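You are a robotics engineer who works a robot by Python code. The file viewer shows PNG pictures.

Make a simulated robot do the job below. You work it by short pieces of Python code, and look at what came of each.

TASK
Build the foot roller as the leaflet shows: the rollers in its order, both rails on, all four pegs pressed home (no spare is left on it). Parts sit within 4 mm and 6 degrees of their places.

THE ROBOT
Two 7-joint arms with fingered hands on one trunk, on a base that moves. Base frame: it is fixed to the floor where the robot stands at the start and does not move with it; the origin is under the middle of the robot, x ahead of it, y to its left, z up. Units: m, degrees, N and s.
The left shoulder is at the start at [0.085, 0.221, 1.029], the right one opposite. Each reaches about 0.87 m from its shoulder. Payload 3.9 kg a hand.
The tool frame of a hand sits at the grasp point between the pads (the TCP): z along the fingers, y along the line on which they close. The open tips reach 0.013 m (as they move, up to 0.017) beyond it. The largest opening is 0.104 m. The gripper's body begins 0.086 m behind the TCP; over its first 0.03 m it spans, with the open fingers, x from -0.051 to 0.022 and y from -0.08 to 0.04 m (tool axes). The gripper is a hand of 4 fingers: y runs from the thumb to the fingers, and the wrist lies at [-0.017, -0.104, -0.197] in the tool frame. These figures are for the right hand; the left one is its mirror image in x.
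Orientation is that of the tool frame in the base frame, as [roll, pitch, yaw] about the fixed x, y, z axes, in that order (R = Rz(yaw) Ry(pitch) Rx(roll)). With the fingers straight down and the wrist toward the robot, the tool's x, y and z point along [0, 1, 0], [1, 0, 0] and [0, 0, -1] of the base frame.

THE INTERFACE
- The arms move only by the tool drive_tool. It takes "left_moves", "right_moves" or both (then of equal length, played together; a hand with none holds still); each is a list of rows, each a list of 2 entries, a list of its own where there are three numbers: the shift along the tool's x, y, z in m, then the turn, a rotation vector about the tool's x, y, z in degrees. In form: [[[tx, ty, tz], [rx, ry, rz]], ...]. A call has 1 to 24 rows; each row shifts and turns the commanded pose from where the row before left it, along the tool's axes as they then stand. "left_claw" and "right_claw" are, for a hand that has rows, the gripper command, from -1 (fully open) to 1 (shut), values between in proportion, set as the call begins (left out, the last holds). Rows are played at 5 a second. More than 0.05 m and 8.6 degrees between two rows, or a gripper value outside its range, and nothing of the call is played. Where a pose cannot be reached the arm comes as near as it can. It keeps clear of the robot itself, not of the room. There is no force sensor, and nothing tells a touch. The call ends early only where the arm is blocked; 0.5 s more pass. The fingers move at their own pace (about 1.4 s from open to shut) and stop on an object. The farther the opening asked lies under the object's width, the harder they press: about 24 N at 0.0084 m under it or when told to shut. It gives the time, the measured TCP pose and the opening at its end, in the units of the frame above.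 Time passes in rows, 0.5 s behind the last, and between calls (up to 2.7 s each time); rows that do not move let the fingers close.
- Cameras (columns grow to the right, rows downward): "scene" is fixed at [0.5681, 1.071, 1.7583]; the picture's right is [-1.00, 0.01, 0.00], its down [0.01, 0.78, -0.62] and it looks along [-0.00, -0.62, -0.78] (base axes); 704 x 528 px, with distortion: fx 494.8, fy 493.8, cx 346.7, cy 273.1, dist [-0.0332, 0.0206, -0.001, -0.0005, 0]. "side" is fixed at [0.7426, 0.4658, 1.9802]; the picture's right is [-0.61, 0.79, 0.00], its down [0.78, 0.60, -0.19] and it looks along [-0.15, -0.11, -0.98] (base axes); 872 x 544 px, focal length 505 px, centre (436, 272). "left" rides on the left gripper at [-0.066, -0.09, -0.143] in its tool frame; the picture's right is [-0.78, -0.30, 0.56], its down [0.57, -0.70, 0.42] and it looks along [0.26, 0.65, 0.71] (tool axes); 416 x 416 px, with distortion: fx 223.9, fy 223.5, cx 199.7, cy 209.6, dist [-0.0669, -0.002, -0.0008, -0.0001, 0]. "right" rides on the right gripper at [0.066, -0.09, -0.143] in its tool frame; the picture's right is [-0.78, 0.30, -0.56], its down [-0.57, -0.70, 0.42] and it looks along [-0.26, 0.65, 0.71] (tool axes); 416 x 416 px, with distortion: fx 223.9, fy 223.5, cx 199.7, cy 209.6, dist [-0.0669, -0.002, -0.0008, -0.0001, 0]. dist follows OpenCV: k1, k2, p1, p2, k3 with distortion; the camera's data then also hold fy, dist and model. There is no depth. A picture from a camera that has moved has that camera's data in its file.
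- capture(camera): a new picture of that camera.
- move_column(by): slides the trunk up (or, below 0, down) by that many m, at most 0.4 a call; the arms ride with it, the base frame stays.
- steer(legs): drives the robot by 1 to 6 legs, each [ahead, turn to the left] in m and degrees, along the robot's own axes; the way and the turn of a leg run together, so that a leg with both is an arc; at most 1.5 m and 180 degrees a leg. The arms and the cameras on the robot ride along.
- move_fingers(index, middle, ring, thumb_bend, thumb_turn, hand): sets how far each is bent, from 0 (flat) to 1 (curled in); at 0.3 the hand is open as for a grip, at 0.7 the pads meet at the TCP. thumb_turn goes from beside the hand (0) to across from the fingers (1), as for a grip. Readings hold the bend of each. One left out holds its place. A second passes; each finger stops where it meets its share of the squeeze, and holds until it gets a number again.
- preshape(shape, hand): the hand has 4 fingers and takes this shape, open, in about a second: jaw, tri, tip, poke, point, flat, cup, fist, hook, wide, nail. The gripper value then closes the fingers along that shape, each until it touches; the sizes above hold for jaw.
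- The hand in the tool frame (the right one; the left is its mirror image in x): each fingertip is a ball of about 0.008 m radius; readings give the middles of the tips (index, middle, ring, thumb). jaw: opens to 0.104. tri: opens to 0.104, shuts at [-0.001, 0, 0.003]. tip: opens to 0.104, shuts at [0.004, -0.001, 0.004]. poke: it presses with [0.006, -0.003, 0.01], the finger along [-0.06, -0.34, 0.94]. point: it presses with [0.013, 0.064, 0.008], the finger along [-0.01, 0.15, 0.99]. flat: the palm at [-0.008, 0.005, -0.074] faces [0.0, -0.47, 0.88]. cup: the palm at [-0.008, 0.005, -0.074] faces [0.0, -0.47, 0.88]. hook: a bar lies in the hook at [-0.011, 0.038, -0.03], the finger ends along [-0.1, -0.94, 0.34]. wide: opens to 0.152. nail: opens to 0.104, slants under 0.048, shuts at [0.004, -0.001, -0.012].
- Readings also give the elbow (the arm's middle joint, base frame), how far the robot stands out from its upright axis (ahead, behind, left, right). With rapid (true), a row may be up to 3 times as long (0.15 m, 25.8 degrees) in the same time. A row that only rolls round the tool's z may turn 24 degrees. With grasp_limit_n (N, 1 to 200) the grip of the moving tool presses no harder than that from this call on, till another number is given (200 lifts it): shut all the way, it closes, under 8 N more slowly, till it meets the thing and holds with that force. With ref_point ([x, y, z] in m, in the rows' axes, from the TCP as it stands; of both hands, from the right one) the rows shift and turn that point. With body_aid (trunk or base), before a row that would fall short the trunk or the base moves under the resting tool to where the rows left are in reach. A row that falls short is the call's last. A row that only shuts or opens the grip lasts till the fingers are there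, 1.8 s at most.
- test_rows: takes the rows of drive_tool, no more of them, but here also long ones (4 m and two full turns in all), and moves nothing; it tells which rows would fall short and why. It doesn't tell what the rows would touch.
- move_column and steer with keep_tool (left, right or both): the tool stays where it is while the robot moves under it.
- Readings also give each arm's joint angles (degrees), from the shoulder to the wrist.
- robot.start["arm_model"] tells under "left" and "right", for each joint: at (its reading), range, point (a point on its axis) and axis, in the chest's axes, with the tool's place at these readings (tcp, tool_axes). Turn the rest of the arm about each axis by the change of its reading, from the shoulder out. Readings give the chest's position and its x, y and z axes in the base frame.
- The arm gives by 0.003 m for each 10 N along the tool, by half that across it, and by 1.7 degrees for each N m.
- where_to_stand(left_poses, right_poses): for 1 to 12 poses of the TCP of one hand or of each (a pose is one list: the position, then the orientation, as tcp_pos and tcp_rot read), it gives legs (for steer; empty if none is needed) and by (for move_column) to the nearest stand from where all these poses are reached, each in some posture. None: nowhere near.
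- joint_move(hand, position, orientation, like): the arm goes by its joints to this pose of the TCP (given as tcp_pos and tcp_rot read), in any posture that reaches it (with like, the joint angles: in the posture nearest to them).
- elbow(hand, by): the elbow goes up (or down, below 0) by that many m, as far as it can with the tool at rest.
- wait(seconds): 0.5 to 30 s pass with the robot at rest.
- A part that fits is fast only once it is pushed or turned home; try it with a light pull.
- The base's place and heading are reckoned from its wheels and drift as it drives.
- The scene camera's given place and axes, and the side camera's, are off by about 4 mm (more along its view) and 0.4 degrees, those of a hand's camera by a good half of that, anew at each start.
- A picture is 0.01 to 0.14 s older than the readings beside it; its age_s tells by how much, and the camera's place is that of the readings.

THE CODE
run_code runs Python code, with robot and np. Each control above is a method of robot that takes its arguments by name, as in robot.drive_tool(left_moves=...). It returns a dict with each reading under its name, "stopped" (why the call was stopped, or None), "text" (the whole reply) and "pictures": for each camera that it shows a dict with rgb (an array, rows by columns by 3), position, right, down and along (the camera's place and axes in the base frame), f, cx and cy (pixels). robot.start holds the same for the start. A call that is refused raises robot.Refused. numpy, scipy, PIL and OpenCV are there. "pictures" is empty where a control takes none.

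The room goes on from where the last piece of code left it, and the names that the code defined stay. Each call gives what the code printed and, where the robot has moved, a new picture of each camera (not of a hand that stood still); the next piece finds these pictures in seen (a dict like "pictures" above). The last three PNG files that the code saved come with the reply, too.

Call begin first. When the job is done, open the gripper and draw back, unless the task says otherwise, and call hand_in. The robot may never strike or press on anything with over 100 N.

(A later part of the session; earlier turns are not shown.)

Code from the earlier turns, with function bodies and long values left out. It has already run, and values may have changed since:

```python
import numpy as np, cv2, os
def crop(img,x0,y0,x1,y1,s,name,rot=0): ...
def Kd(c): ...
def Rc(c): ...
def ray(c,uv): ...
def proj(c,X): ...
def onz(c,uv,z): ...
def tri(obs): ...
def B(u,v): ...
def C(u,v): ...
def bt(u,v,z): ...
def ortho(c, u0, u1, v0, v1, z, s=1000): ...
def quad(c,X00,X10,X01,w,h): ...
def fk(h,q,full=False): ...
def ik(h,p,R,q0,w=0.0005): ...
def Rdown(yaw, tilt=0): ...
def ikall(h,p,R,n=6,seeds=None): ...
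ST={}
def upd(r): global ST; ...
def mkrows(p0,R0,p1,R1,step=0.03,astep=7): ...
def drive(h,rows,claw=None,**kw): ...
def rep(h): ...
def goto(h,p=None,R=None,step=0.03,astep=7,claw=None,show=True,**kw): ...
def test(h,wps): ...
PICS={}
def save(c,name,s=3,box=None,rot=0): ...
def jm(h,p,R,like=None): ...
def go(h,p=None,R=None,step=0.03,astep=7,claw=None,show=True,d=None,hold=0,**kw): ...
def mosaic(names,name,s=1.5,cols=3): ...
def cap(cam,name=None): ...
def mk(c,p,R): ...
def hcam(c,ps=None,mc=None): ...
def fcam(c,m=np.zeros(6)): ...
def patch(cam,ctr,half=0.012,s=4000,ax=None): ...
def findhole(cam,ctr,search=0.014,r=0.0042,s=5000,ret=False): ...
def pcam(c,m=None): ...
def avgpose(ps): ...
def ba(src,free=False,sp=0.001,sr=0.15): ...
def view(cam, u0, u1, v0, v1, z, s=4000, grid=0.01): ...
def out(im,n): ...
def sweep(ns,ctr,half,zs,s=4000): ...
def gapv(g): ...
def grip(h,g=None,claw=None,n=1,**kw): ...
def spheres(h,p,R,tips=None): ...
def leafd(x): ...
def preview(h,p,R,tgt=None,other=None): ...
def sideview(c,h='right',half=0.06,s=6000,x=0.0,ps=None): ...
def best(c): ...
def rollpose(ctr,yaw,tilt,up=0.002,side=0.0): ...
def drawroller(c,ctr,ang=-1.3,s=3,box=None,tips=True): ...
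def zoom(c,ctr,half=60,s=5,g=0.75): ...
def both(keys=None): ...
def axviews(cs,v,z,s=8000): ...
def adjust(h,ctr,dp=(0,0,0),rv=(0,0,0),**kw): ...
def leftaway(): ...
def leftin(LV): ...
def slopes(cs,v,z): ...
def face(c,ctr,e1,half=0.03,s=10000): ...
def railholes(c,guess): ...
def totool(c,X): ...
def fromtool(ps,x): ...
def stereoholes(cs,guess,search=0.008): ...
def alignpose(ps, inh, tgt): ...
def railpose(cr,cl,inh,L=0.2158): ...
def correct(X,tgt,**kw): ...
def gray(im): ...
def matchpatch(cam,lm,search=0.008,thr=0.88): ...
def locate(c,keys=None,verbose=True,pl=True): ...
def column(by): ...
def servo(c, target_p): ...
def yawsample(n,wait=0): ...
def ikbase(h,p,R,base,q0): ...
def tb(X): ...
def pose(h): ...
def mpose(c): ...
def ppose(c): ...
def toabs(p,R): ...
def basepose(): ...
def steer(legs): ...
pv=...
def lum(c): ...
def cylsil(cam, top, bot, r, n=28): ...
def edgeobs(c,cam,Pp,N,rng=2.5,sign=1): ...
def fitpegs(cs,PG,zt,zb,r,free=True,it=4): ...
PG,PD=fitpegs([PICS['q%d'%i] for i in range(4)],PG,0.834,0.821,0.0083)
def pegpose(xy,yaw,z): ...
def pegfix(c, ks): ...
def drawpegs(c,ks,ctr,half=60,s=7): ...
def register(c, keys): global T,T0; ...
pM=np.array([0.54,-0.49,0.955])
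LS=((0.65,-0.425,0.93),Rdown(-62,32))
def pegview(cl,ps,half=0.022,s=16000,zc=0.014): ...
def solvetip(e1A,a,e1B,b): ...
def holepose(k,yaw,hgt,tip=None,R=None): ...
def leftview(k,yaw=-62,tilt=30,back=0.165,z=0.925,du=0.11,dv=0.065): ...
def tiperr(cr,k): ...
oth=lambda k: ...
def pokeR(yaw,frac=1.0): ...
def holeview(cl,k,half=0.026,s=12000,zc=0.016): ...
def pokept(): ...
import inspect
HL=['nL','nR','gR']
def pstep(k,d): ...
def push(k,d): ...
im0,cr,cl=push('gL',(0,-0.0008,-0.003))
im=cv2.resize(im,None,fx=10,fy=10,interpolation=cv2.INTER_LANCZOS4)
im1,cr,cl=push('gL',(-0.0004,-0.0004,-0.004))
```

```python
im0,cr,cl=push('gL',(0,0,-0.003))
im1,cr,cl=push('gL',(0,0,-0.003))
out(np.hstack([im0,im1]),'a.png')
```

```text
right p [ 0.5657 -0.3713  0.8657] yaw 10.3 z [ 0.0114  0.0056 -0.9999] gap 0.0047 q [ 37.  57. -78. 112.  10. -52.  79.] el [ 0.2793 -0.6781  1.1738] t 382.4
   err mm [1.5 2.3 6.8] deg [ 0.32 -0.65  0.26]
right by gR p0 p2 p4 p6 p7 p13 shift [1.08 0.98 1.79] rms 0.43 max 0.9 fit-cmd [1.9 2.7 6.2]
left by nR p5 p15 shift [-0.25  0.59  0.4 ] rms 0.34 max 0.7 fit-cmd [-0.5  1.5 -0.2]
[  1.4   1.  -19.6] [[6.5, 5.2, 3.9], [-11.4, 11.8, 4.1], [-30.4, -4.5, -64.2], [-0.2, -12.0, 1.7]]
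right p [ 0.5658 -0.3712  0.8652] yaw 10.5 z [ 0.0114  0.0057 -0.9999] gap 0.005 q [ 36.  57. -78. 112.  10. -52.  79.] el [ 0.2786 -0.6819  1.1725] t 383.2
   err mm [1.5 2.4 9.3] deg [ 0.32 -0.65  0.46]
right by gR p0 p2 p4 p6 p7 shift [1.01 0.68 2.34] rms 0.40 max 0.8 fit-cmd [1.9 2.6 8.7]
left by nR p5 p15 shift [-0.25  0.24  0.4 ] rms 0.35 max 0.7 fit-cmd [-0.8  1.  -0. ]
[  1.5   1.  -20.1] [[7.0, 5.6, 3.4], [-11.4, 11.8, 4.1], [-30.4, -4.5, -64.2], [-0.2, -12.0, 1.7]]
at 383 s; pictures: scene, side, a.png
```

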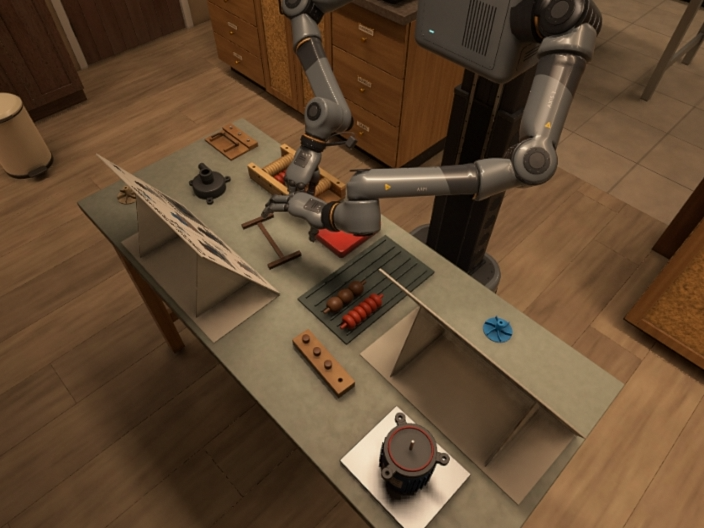

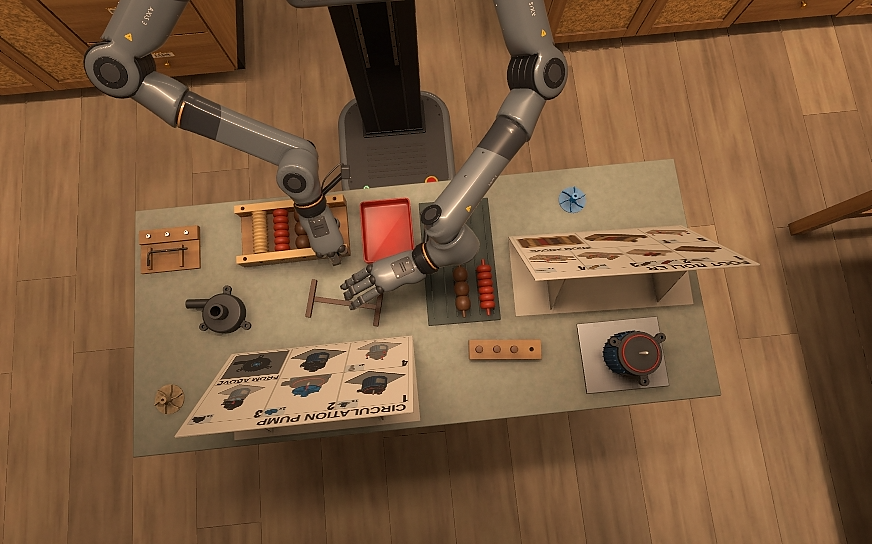

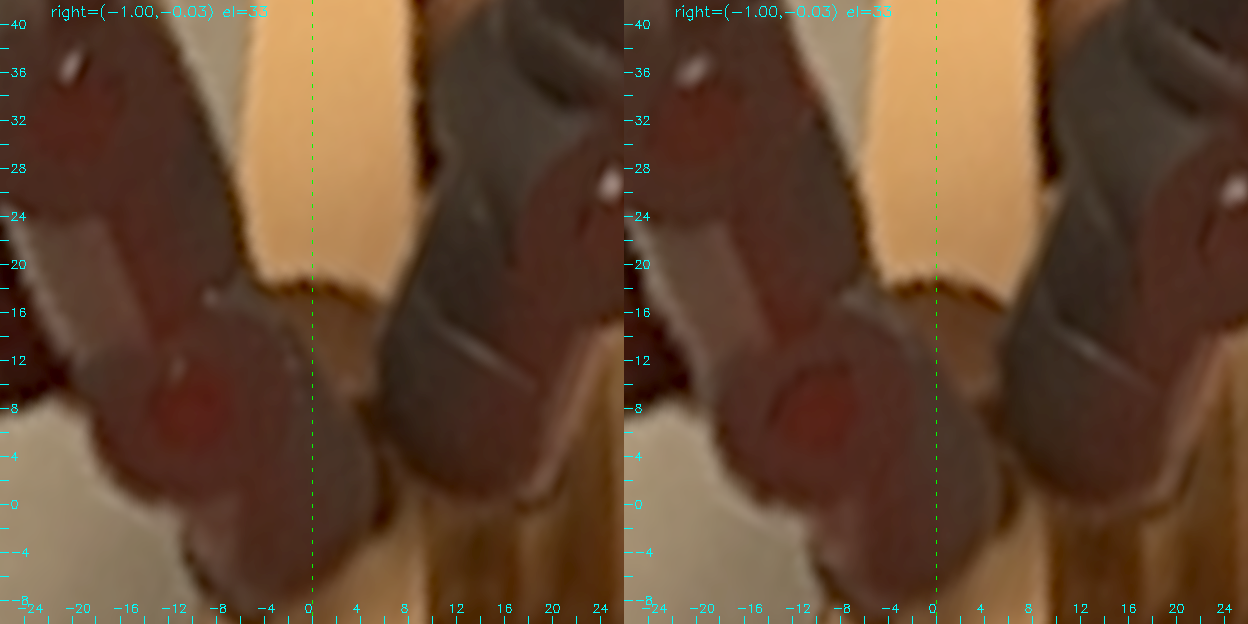

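```python
go('right',d=(0.0004,0.0015,0.0095),step=0.003)
grip('right',0.030,n=2)
go('right',d=(0,0,0.05),step=0.01)
cr,cl=both(HL)
out(holeview(cl,'gL'),'a.png')
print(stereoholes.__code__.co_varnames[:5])
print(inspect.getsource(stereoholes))
```

```text
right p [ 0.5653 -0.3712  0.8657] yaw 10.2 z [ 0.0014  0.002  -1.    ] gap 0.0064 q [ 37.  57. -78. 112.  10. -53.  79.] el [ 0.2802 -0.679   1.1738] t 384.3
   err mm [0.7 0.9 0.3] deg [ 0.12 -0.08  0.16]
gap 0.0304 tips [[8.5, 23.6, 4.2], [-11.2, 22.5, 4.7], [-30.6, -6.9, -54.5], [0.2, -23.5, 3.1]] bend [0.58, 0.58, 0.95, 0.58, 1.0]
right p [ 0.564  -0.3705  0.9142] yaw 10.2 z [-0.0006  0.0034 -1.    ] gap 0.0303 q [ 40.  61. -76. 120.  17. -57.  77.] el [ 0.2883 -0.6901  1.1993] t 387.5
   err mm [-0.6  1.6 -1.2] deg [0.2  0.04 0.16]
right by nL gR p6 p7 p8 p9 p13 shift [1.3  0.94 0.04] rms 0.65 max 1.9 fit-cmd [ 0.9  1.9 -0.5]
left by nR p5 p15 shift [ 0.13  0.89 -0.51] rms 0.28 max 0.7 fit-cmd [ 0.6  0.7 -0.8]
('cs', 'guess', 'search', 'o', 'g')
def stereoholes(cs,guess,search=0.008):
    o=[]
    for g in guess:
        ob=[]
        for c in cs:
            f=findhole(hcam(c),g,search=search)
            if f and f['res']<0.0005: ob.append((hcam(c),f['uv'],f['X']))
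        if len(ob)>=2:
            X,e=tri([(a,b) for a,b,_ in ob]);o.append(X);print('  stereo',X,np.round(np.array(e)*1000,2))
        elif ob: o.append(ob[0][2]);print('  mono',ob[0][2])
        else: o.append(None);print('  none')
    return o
at 388 s; pictures: scene, right, side, a.png
```

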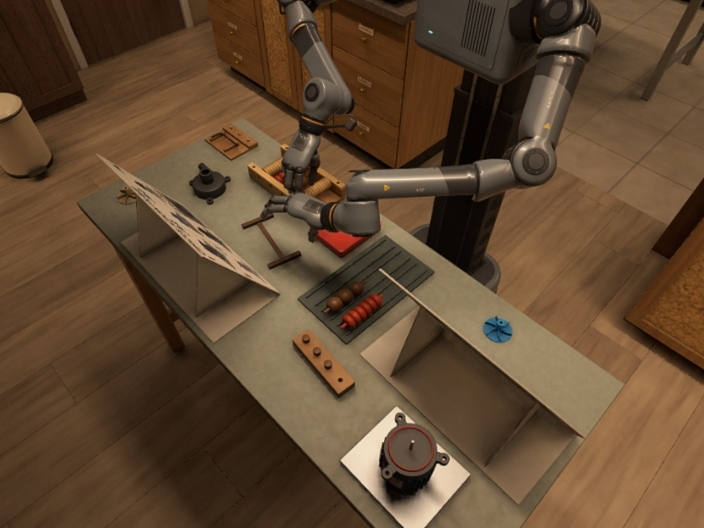

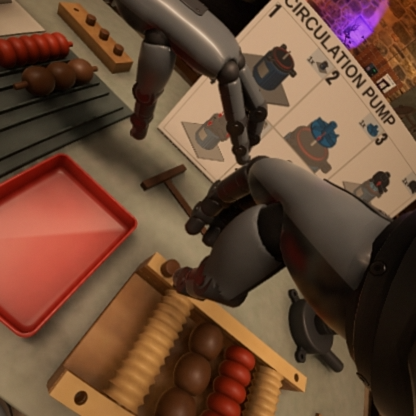

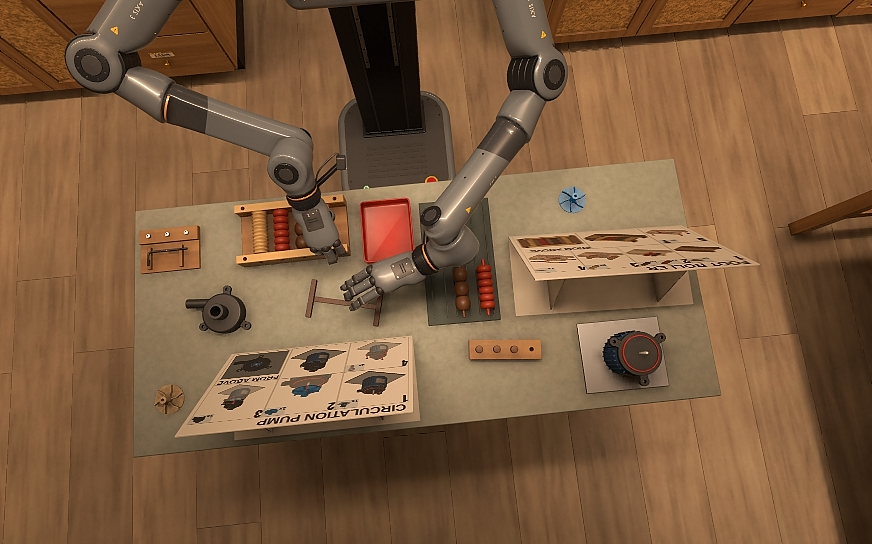

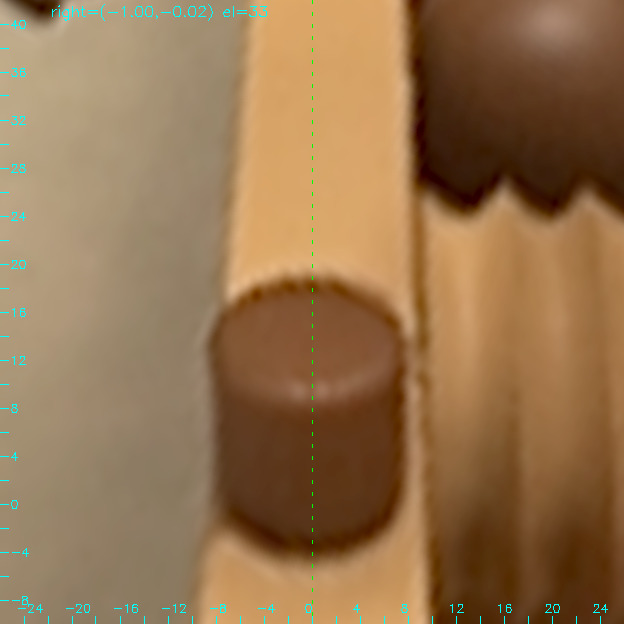

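```python
def topegs():
    go('left',(0.52,-0.2,1.02),Rdown(-45,5),show=False);go('left',(0.50,-0.03,1.10),Rdown(-20,0))
    go('right',(0.52,-0.58,1.04),Rdown(25))
    steer([[0,45],[0.10,0]]);print(basepose())
preview('left',(0.52,-0.2,1.02),Rdown(-45,5))
go('right',d=(-0.02,-0.06,0.04))
topegs()
print(pv,PG)
```

```text
cam [ 0.402 -0.176  1.152] lowest 1.004 leaf 0.241 otherhand 0.083
right p [ 0.544  -0.4312  0.9542] yaw 10.2 z [-0.0006  0.0034 -1.    ] gap 0.0303 q [ 39.  77. -73. 130.  21. -52.  76.] el [ 0.2406 -0.7331  1.2545] t 388.7
   err mm [-0.6  0.9 -1.2] deg [0.2  0.04 0.16]
left p [ 0.5005 -0.0293  1.1006] yaw -20.1 z [-0.0045 -0.0021 -1.    ] gap 0.104 q [   6.    8.   -1.  144.   18. -112.   -2.] el [0.1912 0.0143 1.0219] t 392.7
   err mm [0.5 0.7 0.6] deg [-0.12  0.26 -0.14]
right p [ 0.5218 -0.5795  1.0394] yaw 25.2 z [ 0.0023 -0.0008 -1.    ] gap 0.0303 q [ 44. 112. -70. 135.  71. -22.  25.] el [ 0.1398 -0.7435  1.4013] t 394.4
   err mm [ 1.8  0.5 -0.6] deg [-0.05 -0.13  0.16]
base [ 0.1256 -0.1727 43.5606]
left p [0.2937 0.2888 1.1008] yaw 24.7 z [-0.0039  0.0001 -1.    ] gap 0.104 q [   7.    8.   -2.  144.   17. -112.   -2.] el [0.0438 0.1033 1.0199] t 398.2
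right p [ 0.6947 -0.0902  1.0387] yaw 69.5 z [ 0.0039  0.0004 -1.    ] gap 0.0303 q [ 44. 112. -70. 135.  71. -23.  25.] el [ 0.5375 -0.4734  1.3989] t 398.2
(np.float64(0.12561276228754983), np.float64(-0.17269632653748013), np.float64(43.56056920705777))
[((0.82, -0.07, 0.95), array([[-0.9397,  0.342 ,  0.    ],
       [ 0.342 ,  0.9397,  0.    ],
       [ 0.    ,  0.    , -1.    ]])), ((0.88, -0.03, 0.9), array([[-0.9063,  0.4226,  0.    ],
       [ 0.4226,  0.9063,  0.    ],
       [ 0.    ,  0.    , -1.    ]])), ((0.88, 0.03, 0.89), array([[-0.9848,  0.1736,  0.    ],
       [ 0.1736,  0.9848,  0.    ],
       [ 0.    ,  0.    , -1.    ]])), ((0.86, -0.06, 0.875), array([[-0.766 ,  0.6428,  0.    ],
       [ 0.6428,  0.766 ,  0.    ],
       [ 0.    ,  0.    , -1.    ]]))] {4: array([0.8441, 0.0321]), 3: array([ 0.8398, -0.0075]), 2: array([ 0.8354, -0.0472]), 1: array([ 0.831 , -0.0868])}
at 398 s; pictures: scene, right, left, side
```

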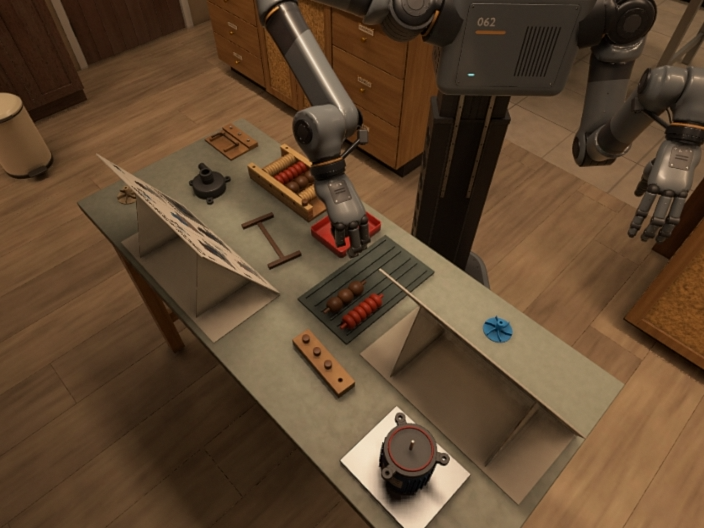

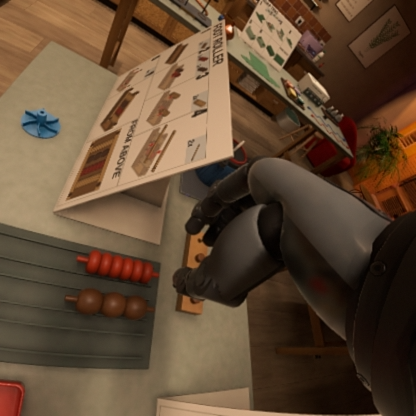

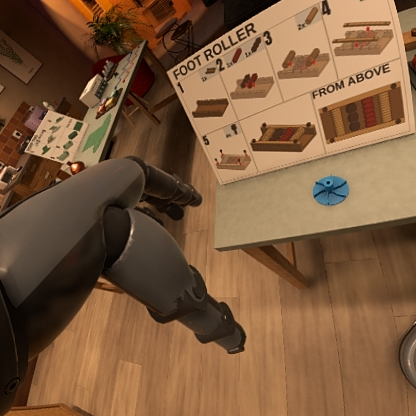

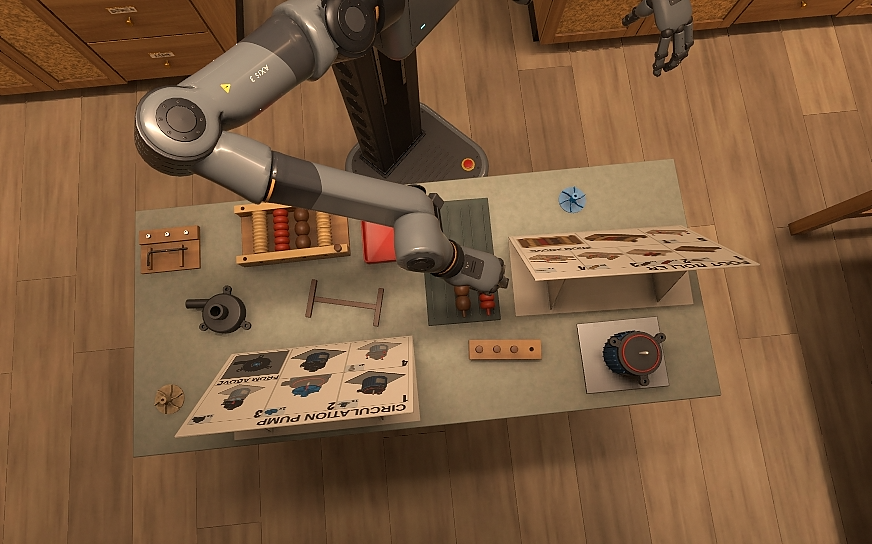

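```python
PG={k:PG[k] for k in (3,2,1)}
for p,R in [pv[0],pv[1],pv[3]]: preview('right',p,R,np.array([np.r_[PG[k],0.83] for k in PG]))
go('right',*pv[0])
go('right',*pv[1]);c1=best(cap('right','q1'))
go('right',*pv[3]);c3=best(cap('right','q3'))
def ovl(c,ks,half=55,s=6):
    ctr=tuple(np.round(proj(hcam(c),np.r_[np.mean([PG[k] for k in ks],0),0.83])[0]).astype(int));return drawpegs(c,ks,ctr,half,s)
out(np.hstack([ovl(c1,list(PG)),ovl(c3,list(PG))]),'a.png')
```

```text
cam [ 0.726 -0.135  1.097] lowest 0.935 leaf 0.097 otherhand 0.529 px [[162.0, 236.0], [156.0, 263.0], [149.0, 295.0]] dist 0.317
cam [ 0.781 -0.087  1.047] lowest 0.885 leaf 0.063 otherhand 0.533 px [[123.0, 244.0], [115.0, 285.0], [105.0, 332.0]] dist 0.238
cam [ 0.75  -0.089  1.022] lowest 0.860 leaf 0.070 otherhand 0.515 px [[140.0, 215.0], [144.0, 255.0], [149.0, 300.0]] dist 0.227
right p [ 0.8192 -0.0696  0.9502] yaw 70.0 z [-0.0039 -0.0004 -1.    ] gap 0.0303 q [ 45.  88. -70. 100.  93. -26.  -7.] el [ 0.5989 -0.4128  1.3128] t 399.9
   err mm [-0.8  0.4  0.2] deg [-0.03  0.22 -0.04]
right p [ 0.8796 -0.0316  0.8982] yaw 65.1 z [-0.0109 -0.0027 -0.9999] gap 0.0303 q [ 49.  69. -71.  75.  96. -28. -13.] el [ 0.617  -0.3463  1.254 ] t 401.0
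   err mm [-0.4 -1.6 -1.8] deg [-0.15  0.62  0.06]
right p [ 0.8609 -0.0599  0.874 ] yaw 49.8 z [-0.0023 -0.0027 -1.    ] gap 0.0303 q [ 40.  74. -74.  85.  56. -21.  37.] el [ 0.6062 -0.3778  1.249 ] t 402.1
   err mm [ 0.9  0.1 -1. ] deg [-0.15  0.13 -0.24]
at 402 s; pictures: scene, right, side, a.png
```

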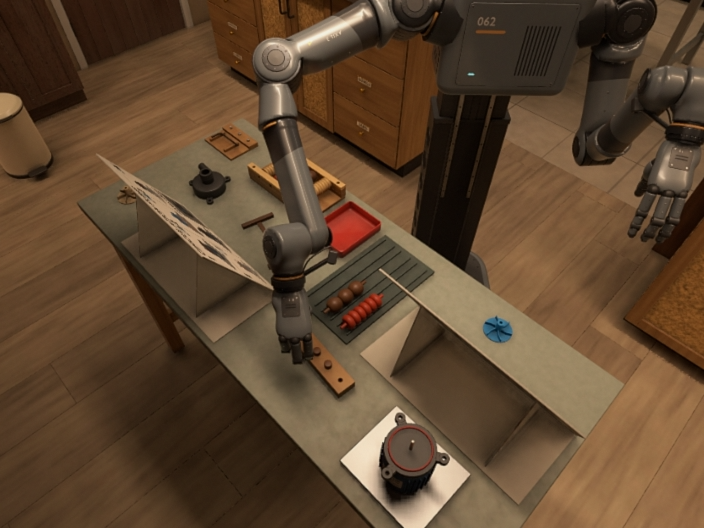

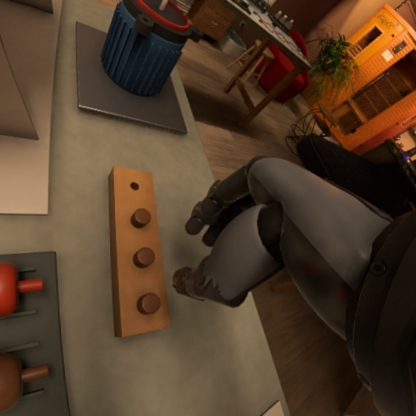

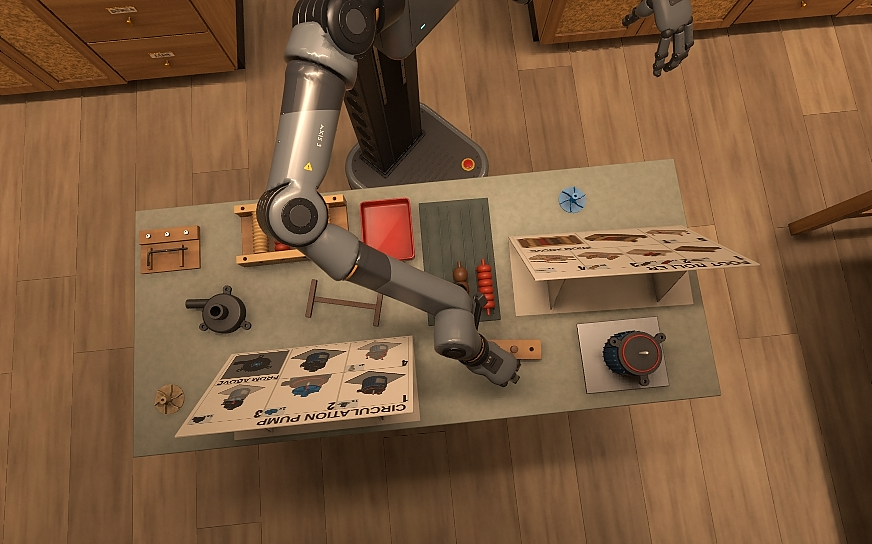

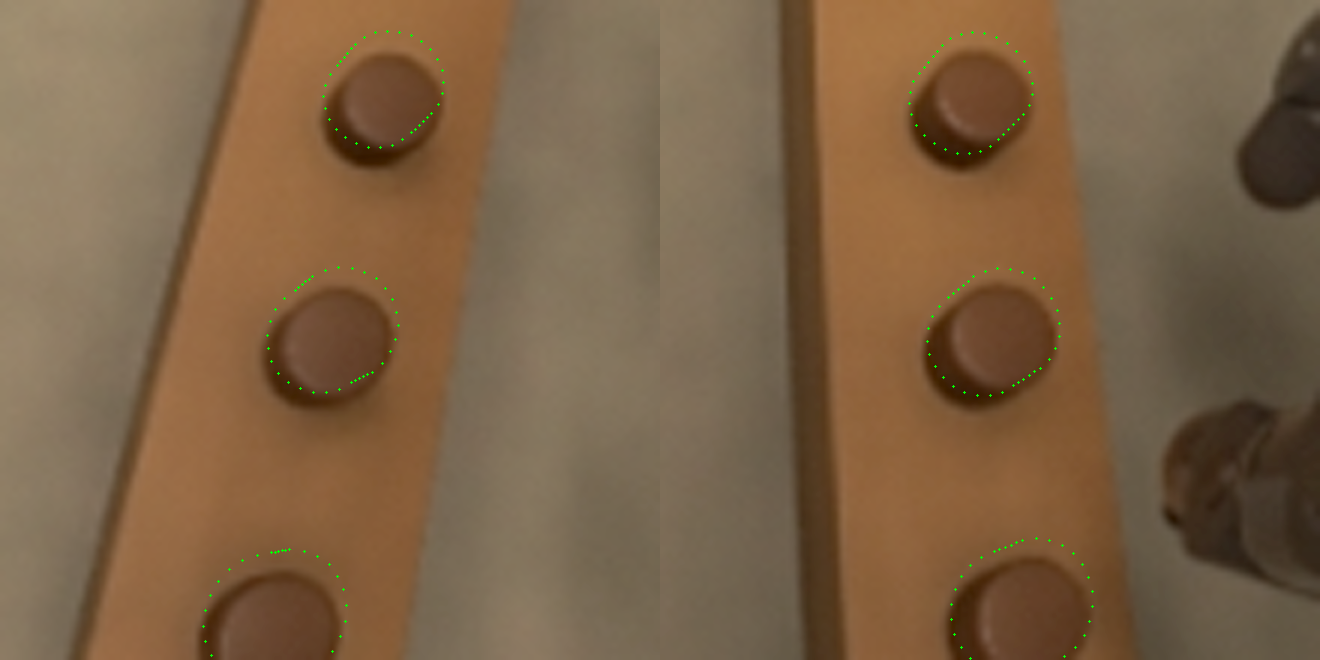

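```python
PG={k:PG[k]+[0,-0.0028] for k in PG}
PG,pd=fitpegs([c1,c3],PG,0.836,0.825,0.0084,free=False)
im0=ovl(c3,list(PG))
pG,RG=pegpose(PG[3],68,0.8368)
preview('right',pG,RG)
go('right',pG+[0,0,0.035],RG,show=False)
go('right',pG+[0,0,0.02],RG,step=0.008,hold=1)
c=pegfix(cap('right'),[3])
out(np.hstack([im0,ovl(c,[3])]),'a.png')
```

```text
pegs [[0.8396, -0.0109], [0.8347, -0.0496], [0.8302, -0.0893]] zt zb r [0.8359 0.8251 0.0085] cam shifts [-0.3  0.4 -0.1  0.3 -0.4  0.1] rms 0.48 225
cam [ 0.742 -0.073  0.984] lowest 0.822 leaf 0.076 otherhand 0.509
right p [ 0.8384 -0.0119  0.8571] yaw 67.8 z [-0. -0. -1.] gap 0.0303 q [ 50.  68. -81.  79.  88. -19.  -3.] el [ 0.6181 -0.3339  1.2455] t 404.1
   err mm [ 0.3 -0.5  0.3] deg [-0.    0.   -0.24]
shift [ 0.98 -0.31  0.07] n 25 rms 0.67 fit-cmd [ 0.57 -0.23  0.17]
at 404 s; pictures: scene, right, side, a.png
```

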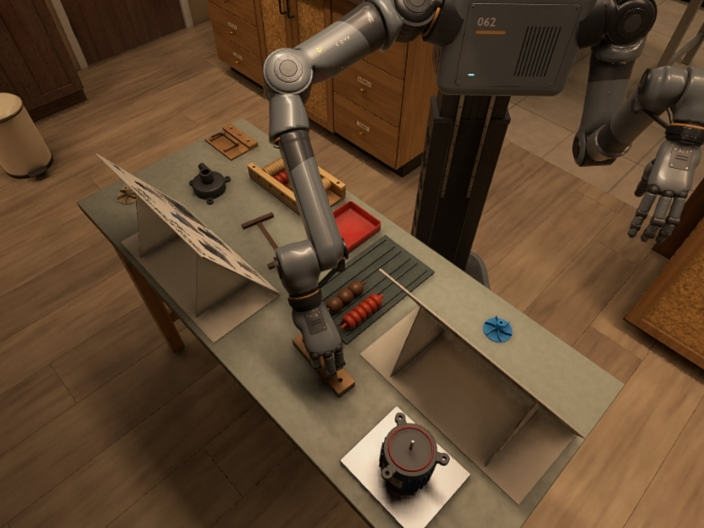

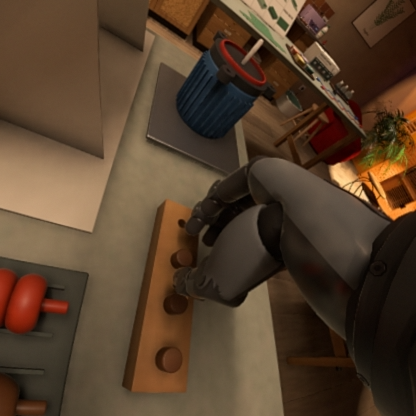

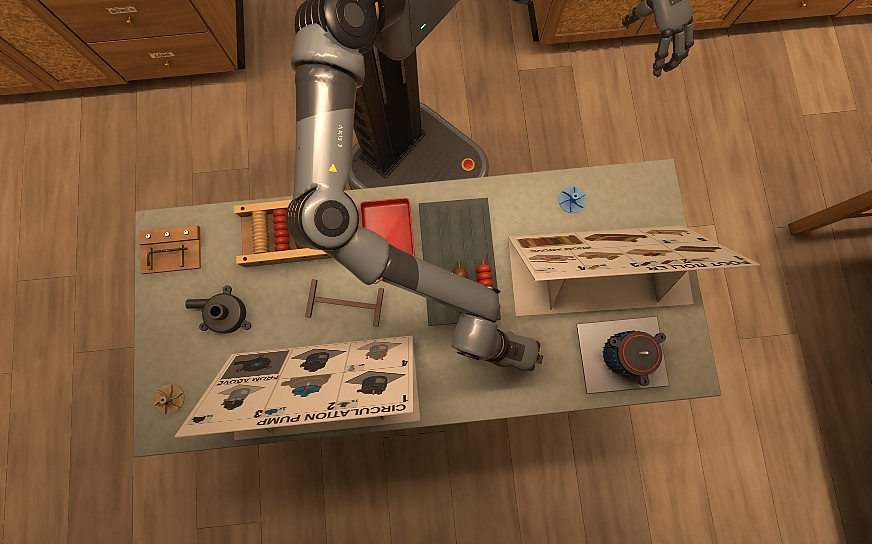

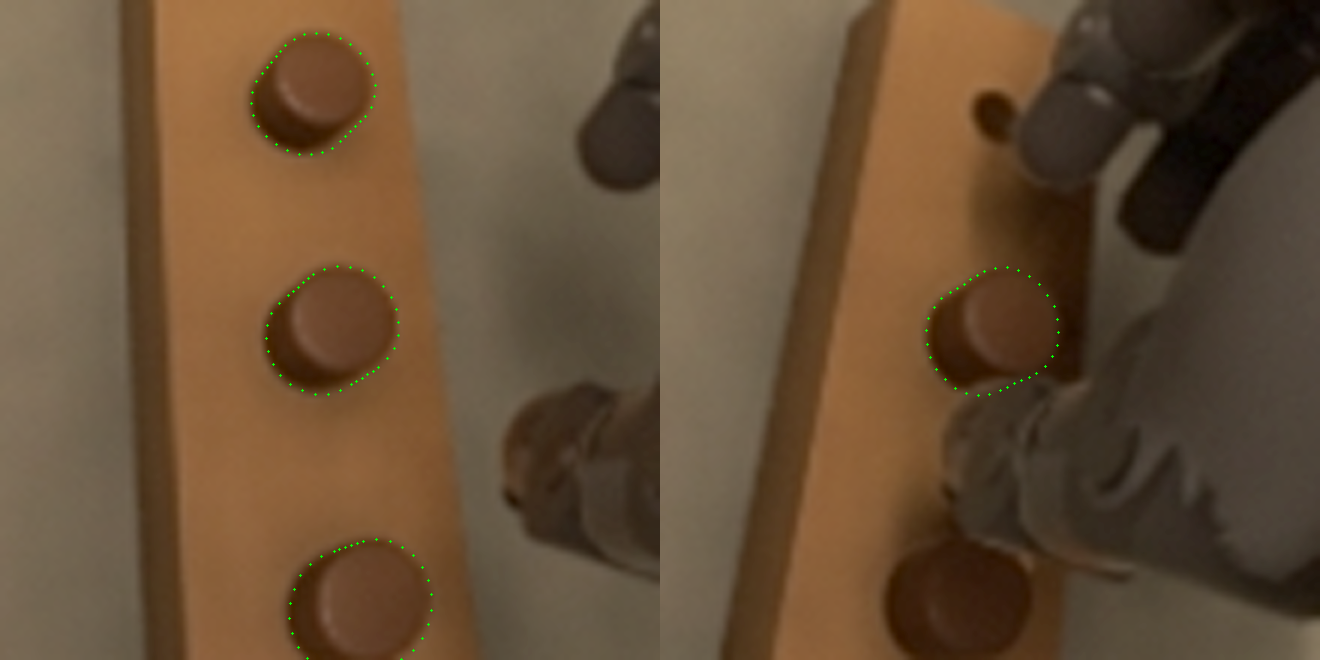

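```python
c=pegfix(cap('right'),[3,1])
grip('right',0.025)
go('right',servo(c,pG),step=0.004)
c=pegfix(cap('right'),[1]);im0=ovl(c,[3])
grip('right',claw=1,grasp_limit_n=8,n=2)
c=cap('right');best(c);im1=ovl(c,[3])
out(np.hstack([im0,im1]),'a.png')
```

```text
shift [ 0.71 -0.53  0.26] n 60 rms 0.52 fit-cmd [ 0.3  -0.45  0.36]
gap 0.0233 tips [[8.4, 20.0, 4.3], [-11.3, 20.1, 4.5], [-30.6, -6.9, -54.5], [0.4, -20.1, 2.4]] bend [0.6, 0.61, 0.95, 0.61, 1.0]
right p [ 0.8382 -0.0102  0.8366] yaw 67.7 z [-0.0016  0.0007 -1.    ] gap 0.0239 q [ 49.  65. -81.  76.  89. -18.  -5.] el [ 0.6177 -0.3257  1.2342] t 406.5
   err mm [0.4 0.7 0.2] deg [ 0.04  0.09 -0.34]
shift [ 0.55 -0.28 -0.09] n 36 rms 0.43 fit-cmd [-0.37  0.38 -0.12]
gap 0.0085 tips [[8.4, 10.1, 3.9], [-11.6, 11.5, 4.0], [-29.5, -6.6, -56.7], [0.6, -14.8, 3.3]] bend [0.68, 0.67, 0.97, 0.65, 1.0]
at 408 s; pictures: scene, right, side, a.png
```

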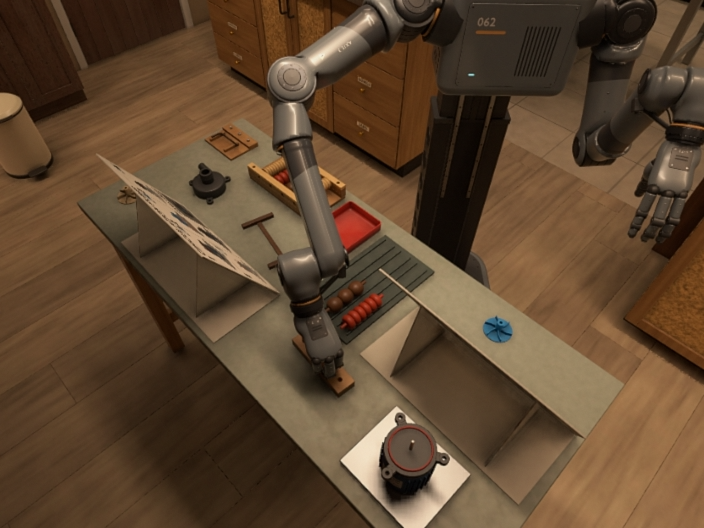

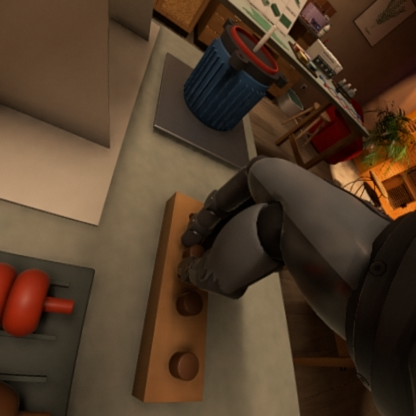

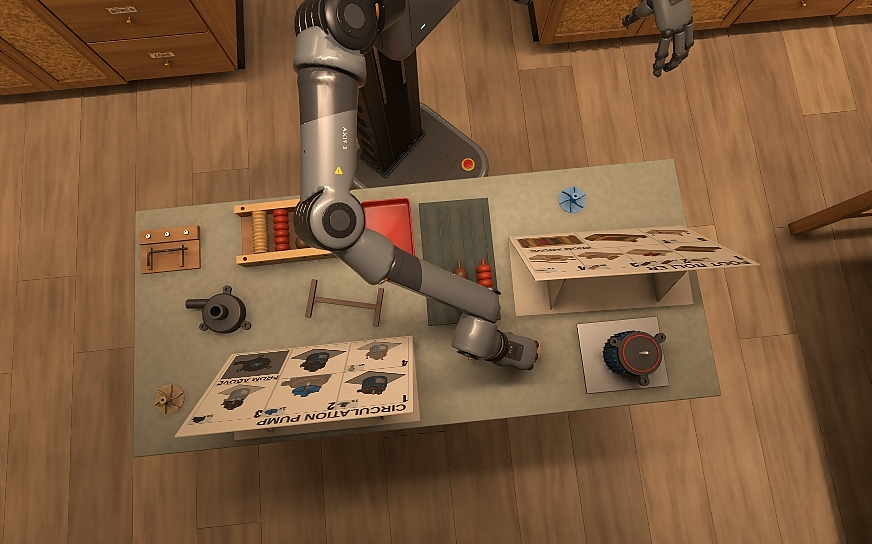

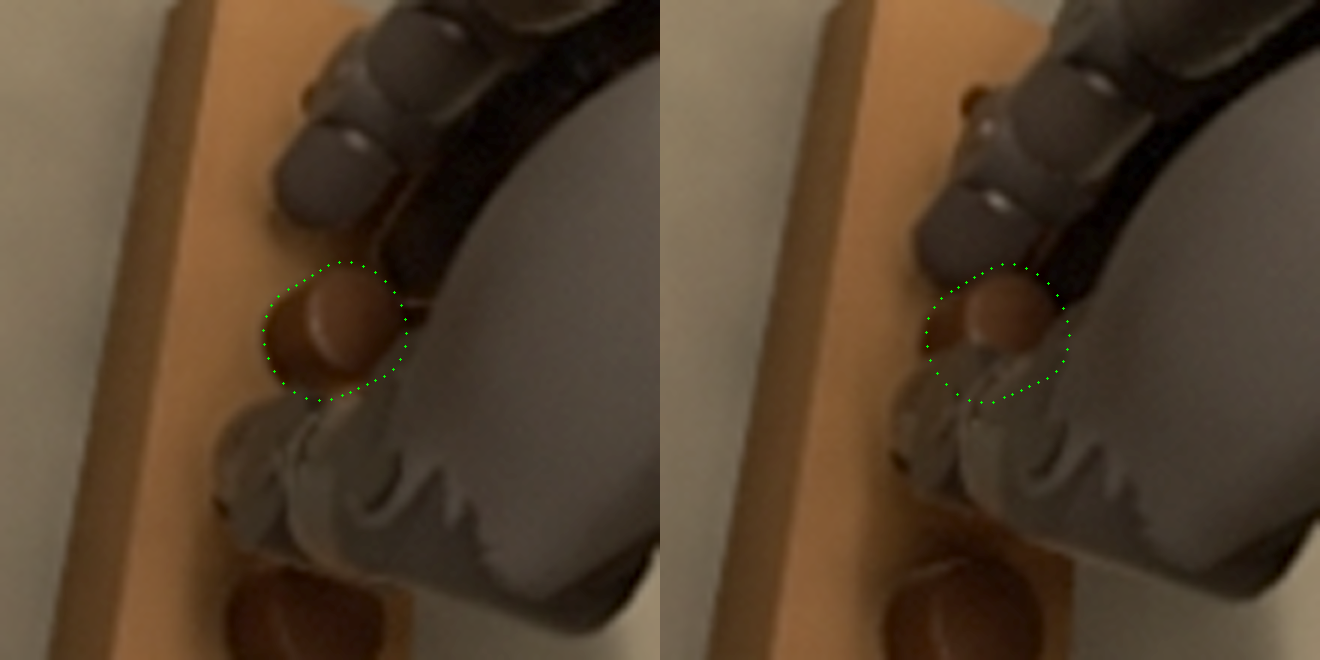

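```python
go('right',d=(0,0,0.012),step=0.003,show=False)
go('right',d=(0,0,0.023),step=0.006)
c=best(cap('right'));out(zoom(c,(190,262),60,6),'a.png')
print(ST['right_fingertips'])
```

```text
right p [ 0.8392 -0.0103  0.872 ] yaw 67.8 z [-0. -0. -1.] gap 0.0079 q [ 51.  69. -80.  82.  87. -20.  -1.] el [ 0.6195 -0.3391  1.2549] t 410.1
   err mm [1.4 0.6 0.6] deg [-0.    0.   -0.24]
[[0.0084, 0.0101, 0.0039], [-0.0116, 0.0115, 0.004], [-0.0291, -0.0048, -0.0633], [0.0006, -0.0148, 0.0033]]
at 410 s; pictures: scene, right, side, a.png
```

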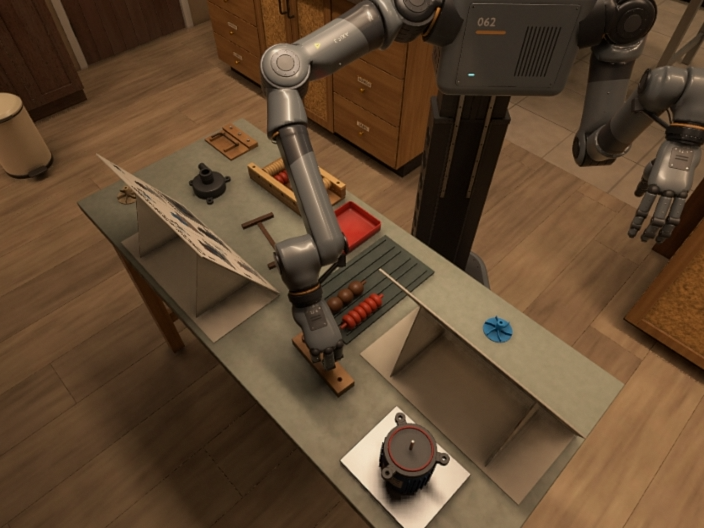

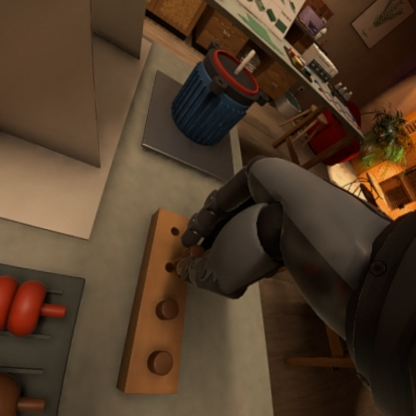

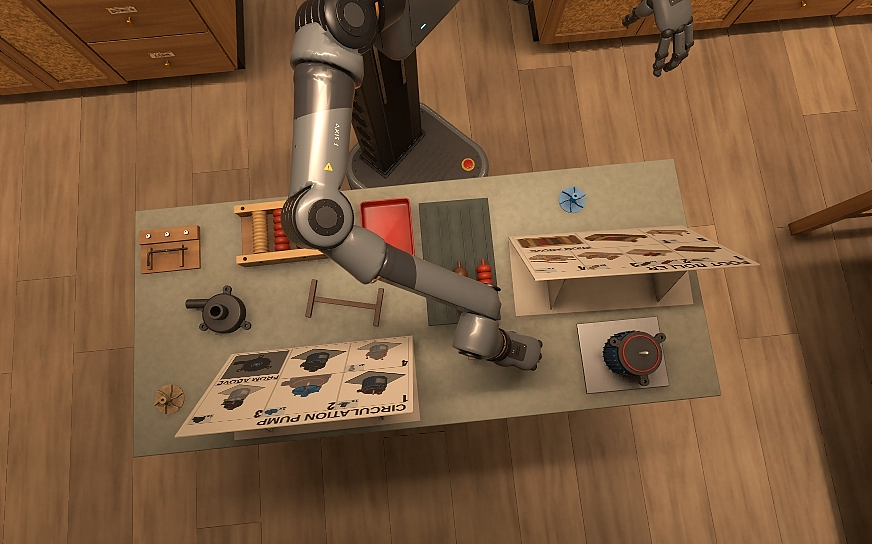

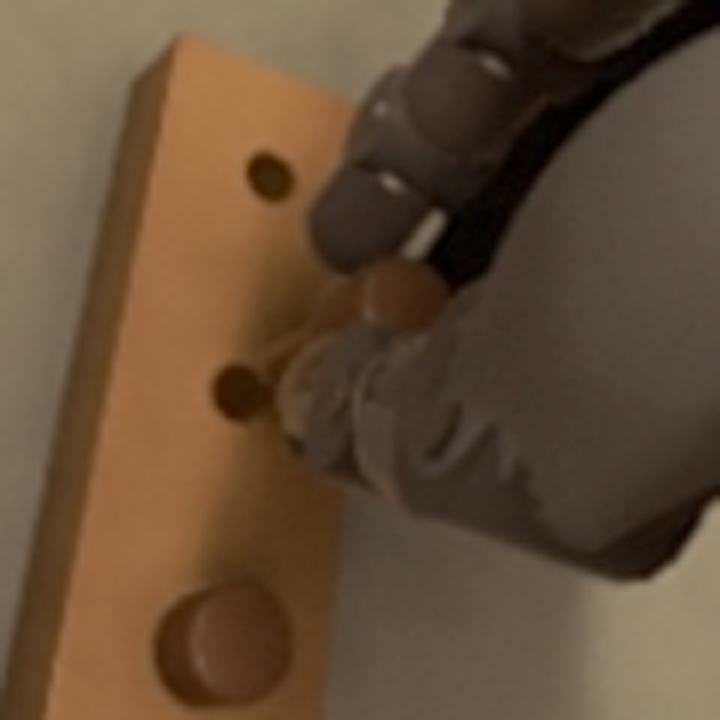

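```python
def toframe(turn=-44.5):
    go('right',(0.81,-0.06,0.92),Rdown(70),show=False);go('right',(0.70,-0.11,0.97),Rdown(69))
    steer([[-0.10,0],[0,turn]]);print(basepose())
toframe()
c=cap('right');register(c,HL);print(basepose())
print(ST['right_finger_gap'])
```

```text
right p [ 0.7008 -0.1065  0.9698] yaw 69.2 z [-0.0033  0.0012 -1.    ] gap 0.0079 q [ 36. 106. -75. 128.  51. -14.  36.] el [ 0.5505 -0.4687  1.3728] t 413.0
   err mm [ 0.8  3.5 -0.2] deg [0.07 0.19 0.16]
base [ 0.0491 -0.2452  0.1606]
left p [ 0.4931 -0.0202  1.1004] yaw -18.3 z [-0.005   0.0016 -1.    ] gap 0.104 q [   6.    8.   -2.  144.   17. -112.   -2.] el [0.1842 0.0142 1.0214] t 416.5
right p [ 0.52   -0.5872  0.9705] yaw 25.9 z [-0.0078  0.0001 -1.    ] gap 0.0076 q [ 37. 106. -75. 128.  51. -15.  36.] el [ 0.1717 -0.7469  1.3668] t 416.5
(np.float64(0.04908952419844132), np.float64(-0.24523965174633455), np.float64(0.160569207057776))
register by ['nR', 'gR', 'p0', 'p1', 'p2', 'p3', 'p4', 'p5', 'p6', 'p7', 'p8', 'p9', 'p13'] shift mm [1.6 1.4] yaw 0.03 dz -0.1 rms 0.23
(np.float64(0.05052145253475724), np.float64(-0.24404675574171508), np.float64(0.18971675790425024))
0.0076
at 416 s; pictures: scene, right, left, side
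```

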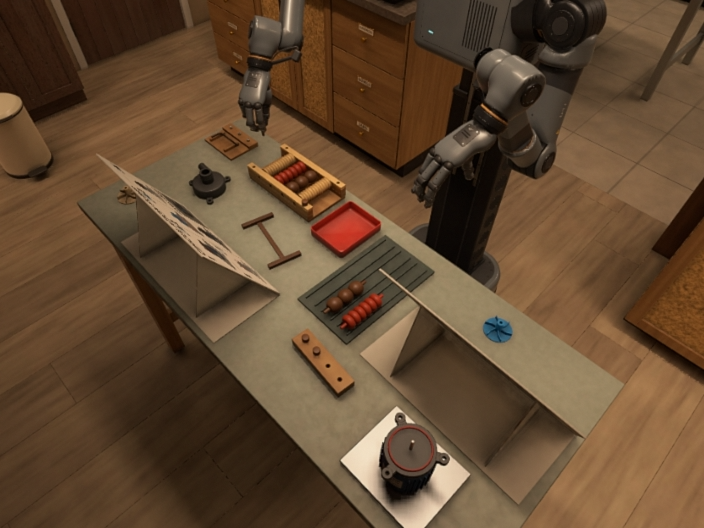

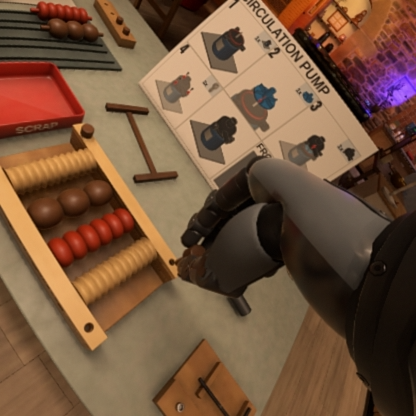

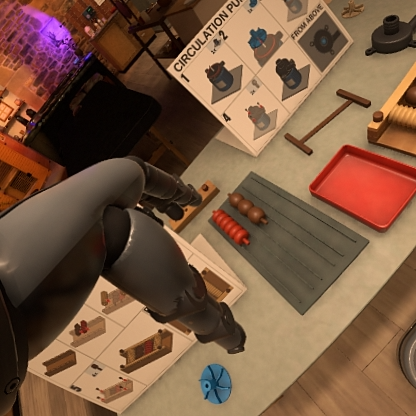

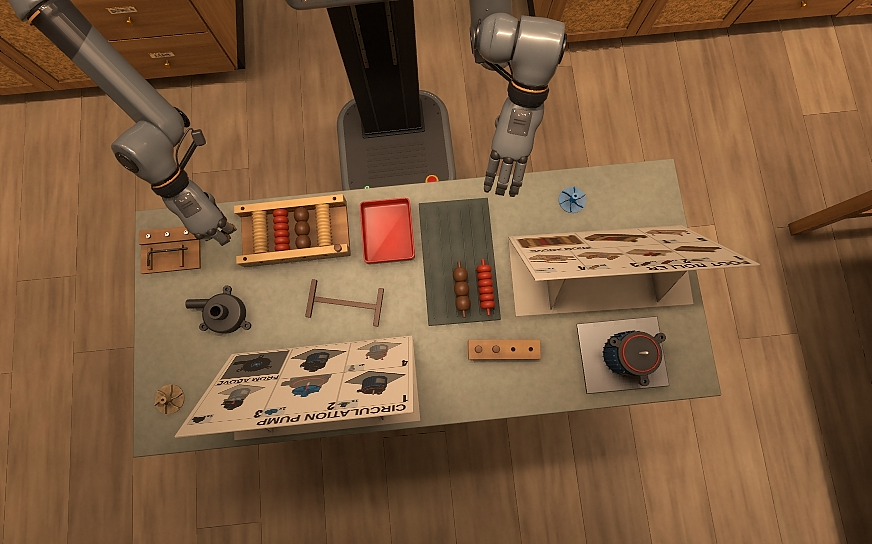

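```python
def inhand():
    go('right',pM,Rdown(10))
    go('left',(0.56,-0.2,1.0),Rdown(-50,10),show=False);go('left',(0.62,-0.33,0.96),Rdown(-62,22),show=False);go('left',*LS)
    cr,cl=both(HL);A=(cr,cl);imA=pegview(cl,cr['fit'])
    go('right',pM,Rdown(75))
    cr,cl=both(HL);B=(cr,cl);imB=pegview(cl,cr['fit'])
    out(np.hstack([imA,imB]),'a.png');return A,B
print(pM,LS)
A,B=inhand()
```

```text
[ 0.54  -0.49   0.955] ((0.65, -0.425, 0.93), array([[ 0.8829,  0.3981,  0.2488],
       [ 0.4695, -0.7488, -0.4679],
       [ 0.    ,  0.5299, -0.848 ]]))
right p [ 0.5409 -0.4895  0.9544] yaw 9.9 z [ 0.0046  0.0043 -1.    ] gap 0.0059 q [ 30.  88. -68. 130.  21. -42.  75.] el [ 0.2112 -0.7454  1.2895] t 418.0
   err mm [ 0.9  0.5 -0.6] deg [ 0.25 -0.26 -0.11]
left p [ 0.6499 -0.4264  0.9281] yaw -62.0 z [ 0.2507 -0.4635 -0.8499] gap 0.104 q [ 36.  10. -51.  77.  50. -23. -18.] el [ 0.3167 -0.0148  1.0799] t 423.1
   err mm [-0.1 -1.4 -1.9] deg [ 0.27 -0.08  0.09]
right by gR p3 p5 p6 p7 p8 p9 p13 shift [-0.22  0.01 -0.32] rms 0.27 max 0.7 fit-cmd [ 0.4  0.2 -1.2]
left by gR p1 p3 p11 shift [-1.32  0.38  0.08] rms 0.54 max 1.2 fit-cmd [-1.1 -0.5 -1.8]
right-hand axis in tool [ 0.055 -0.998  0.   ] view dir in tool [-0.938 -0.051  0.343]
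right p [ 0.5415 -0.4892  0.9544] yaw 75.0 z [ 0.0076  0.0016 -1.    ] gap 0.0066 q [ 56.  87. -78. 115. 116. -37. -54.] el [ 0.2595 -0.7343  1.3277] t 425.5
   err mm [ 1.5  0.8 -0.6] deg [ 0.09 -0.44 -0.01]
right by nL nR gR p5 p11 p15 shift [-0.05 -0.06 -0.38] rms 0.91 max 2.9 fit-cmd [ 0.6  0.7 -0.5]
left by gR p1 p3 p11 shift [-0.37  0.55  0.19] rms 0.30 max 0.6 fit-cmd [-0.7  0.4 -1.4]
right-hand axis in tool [ 0.929 -0.371 -0.   ] view dir in tool [-0.349 -0.873  0.341]
at 426 s; pictures: scene, right, left, side, a.png
```

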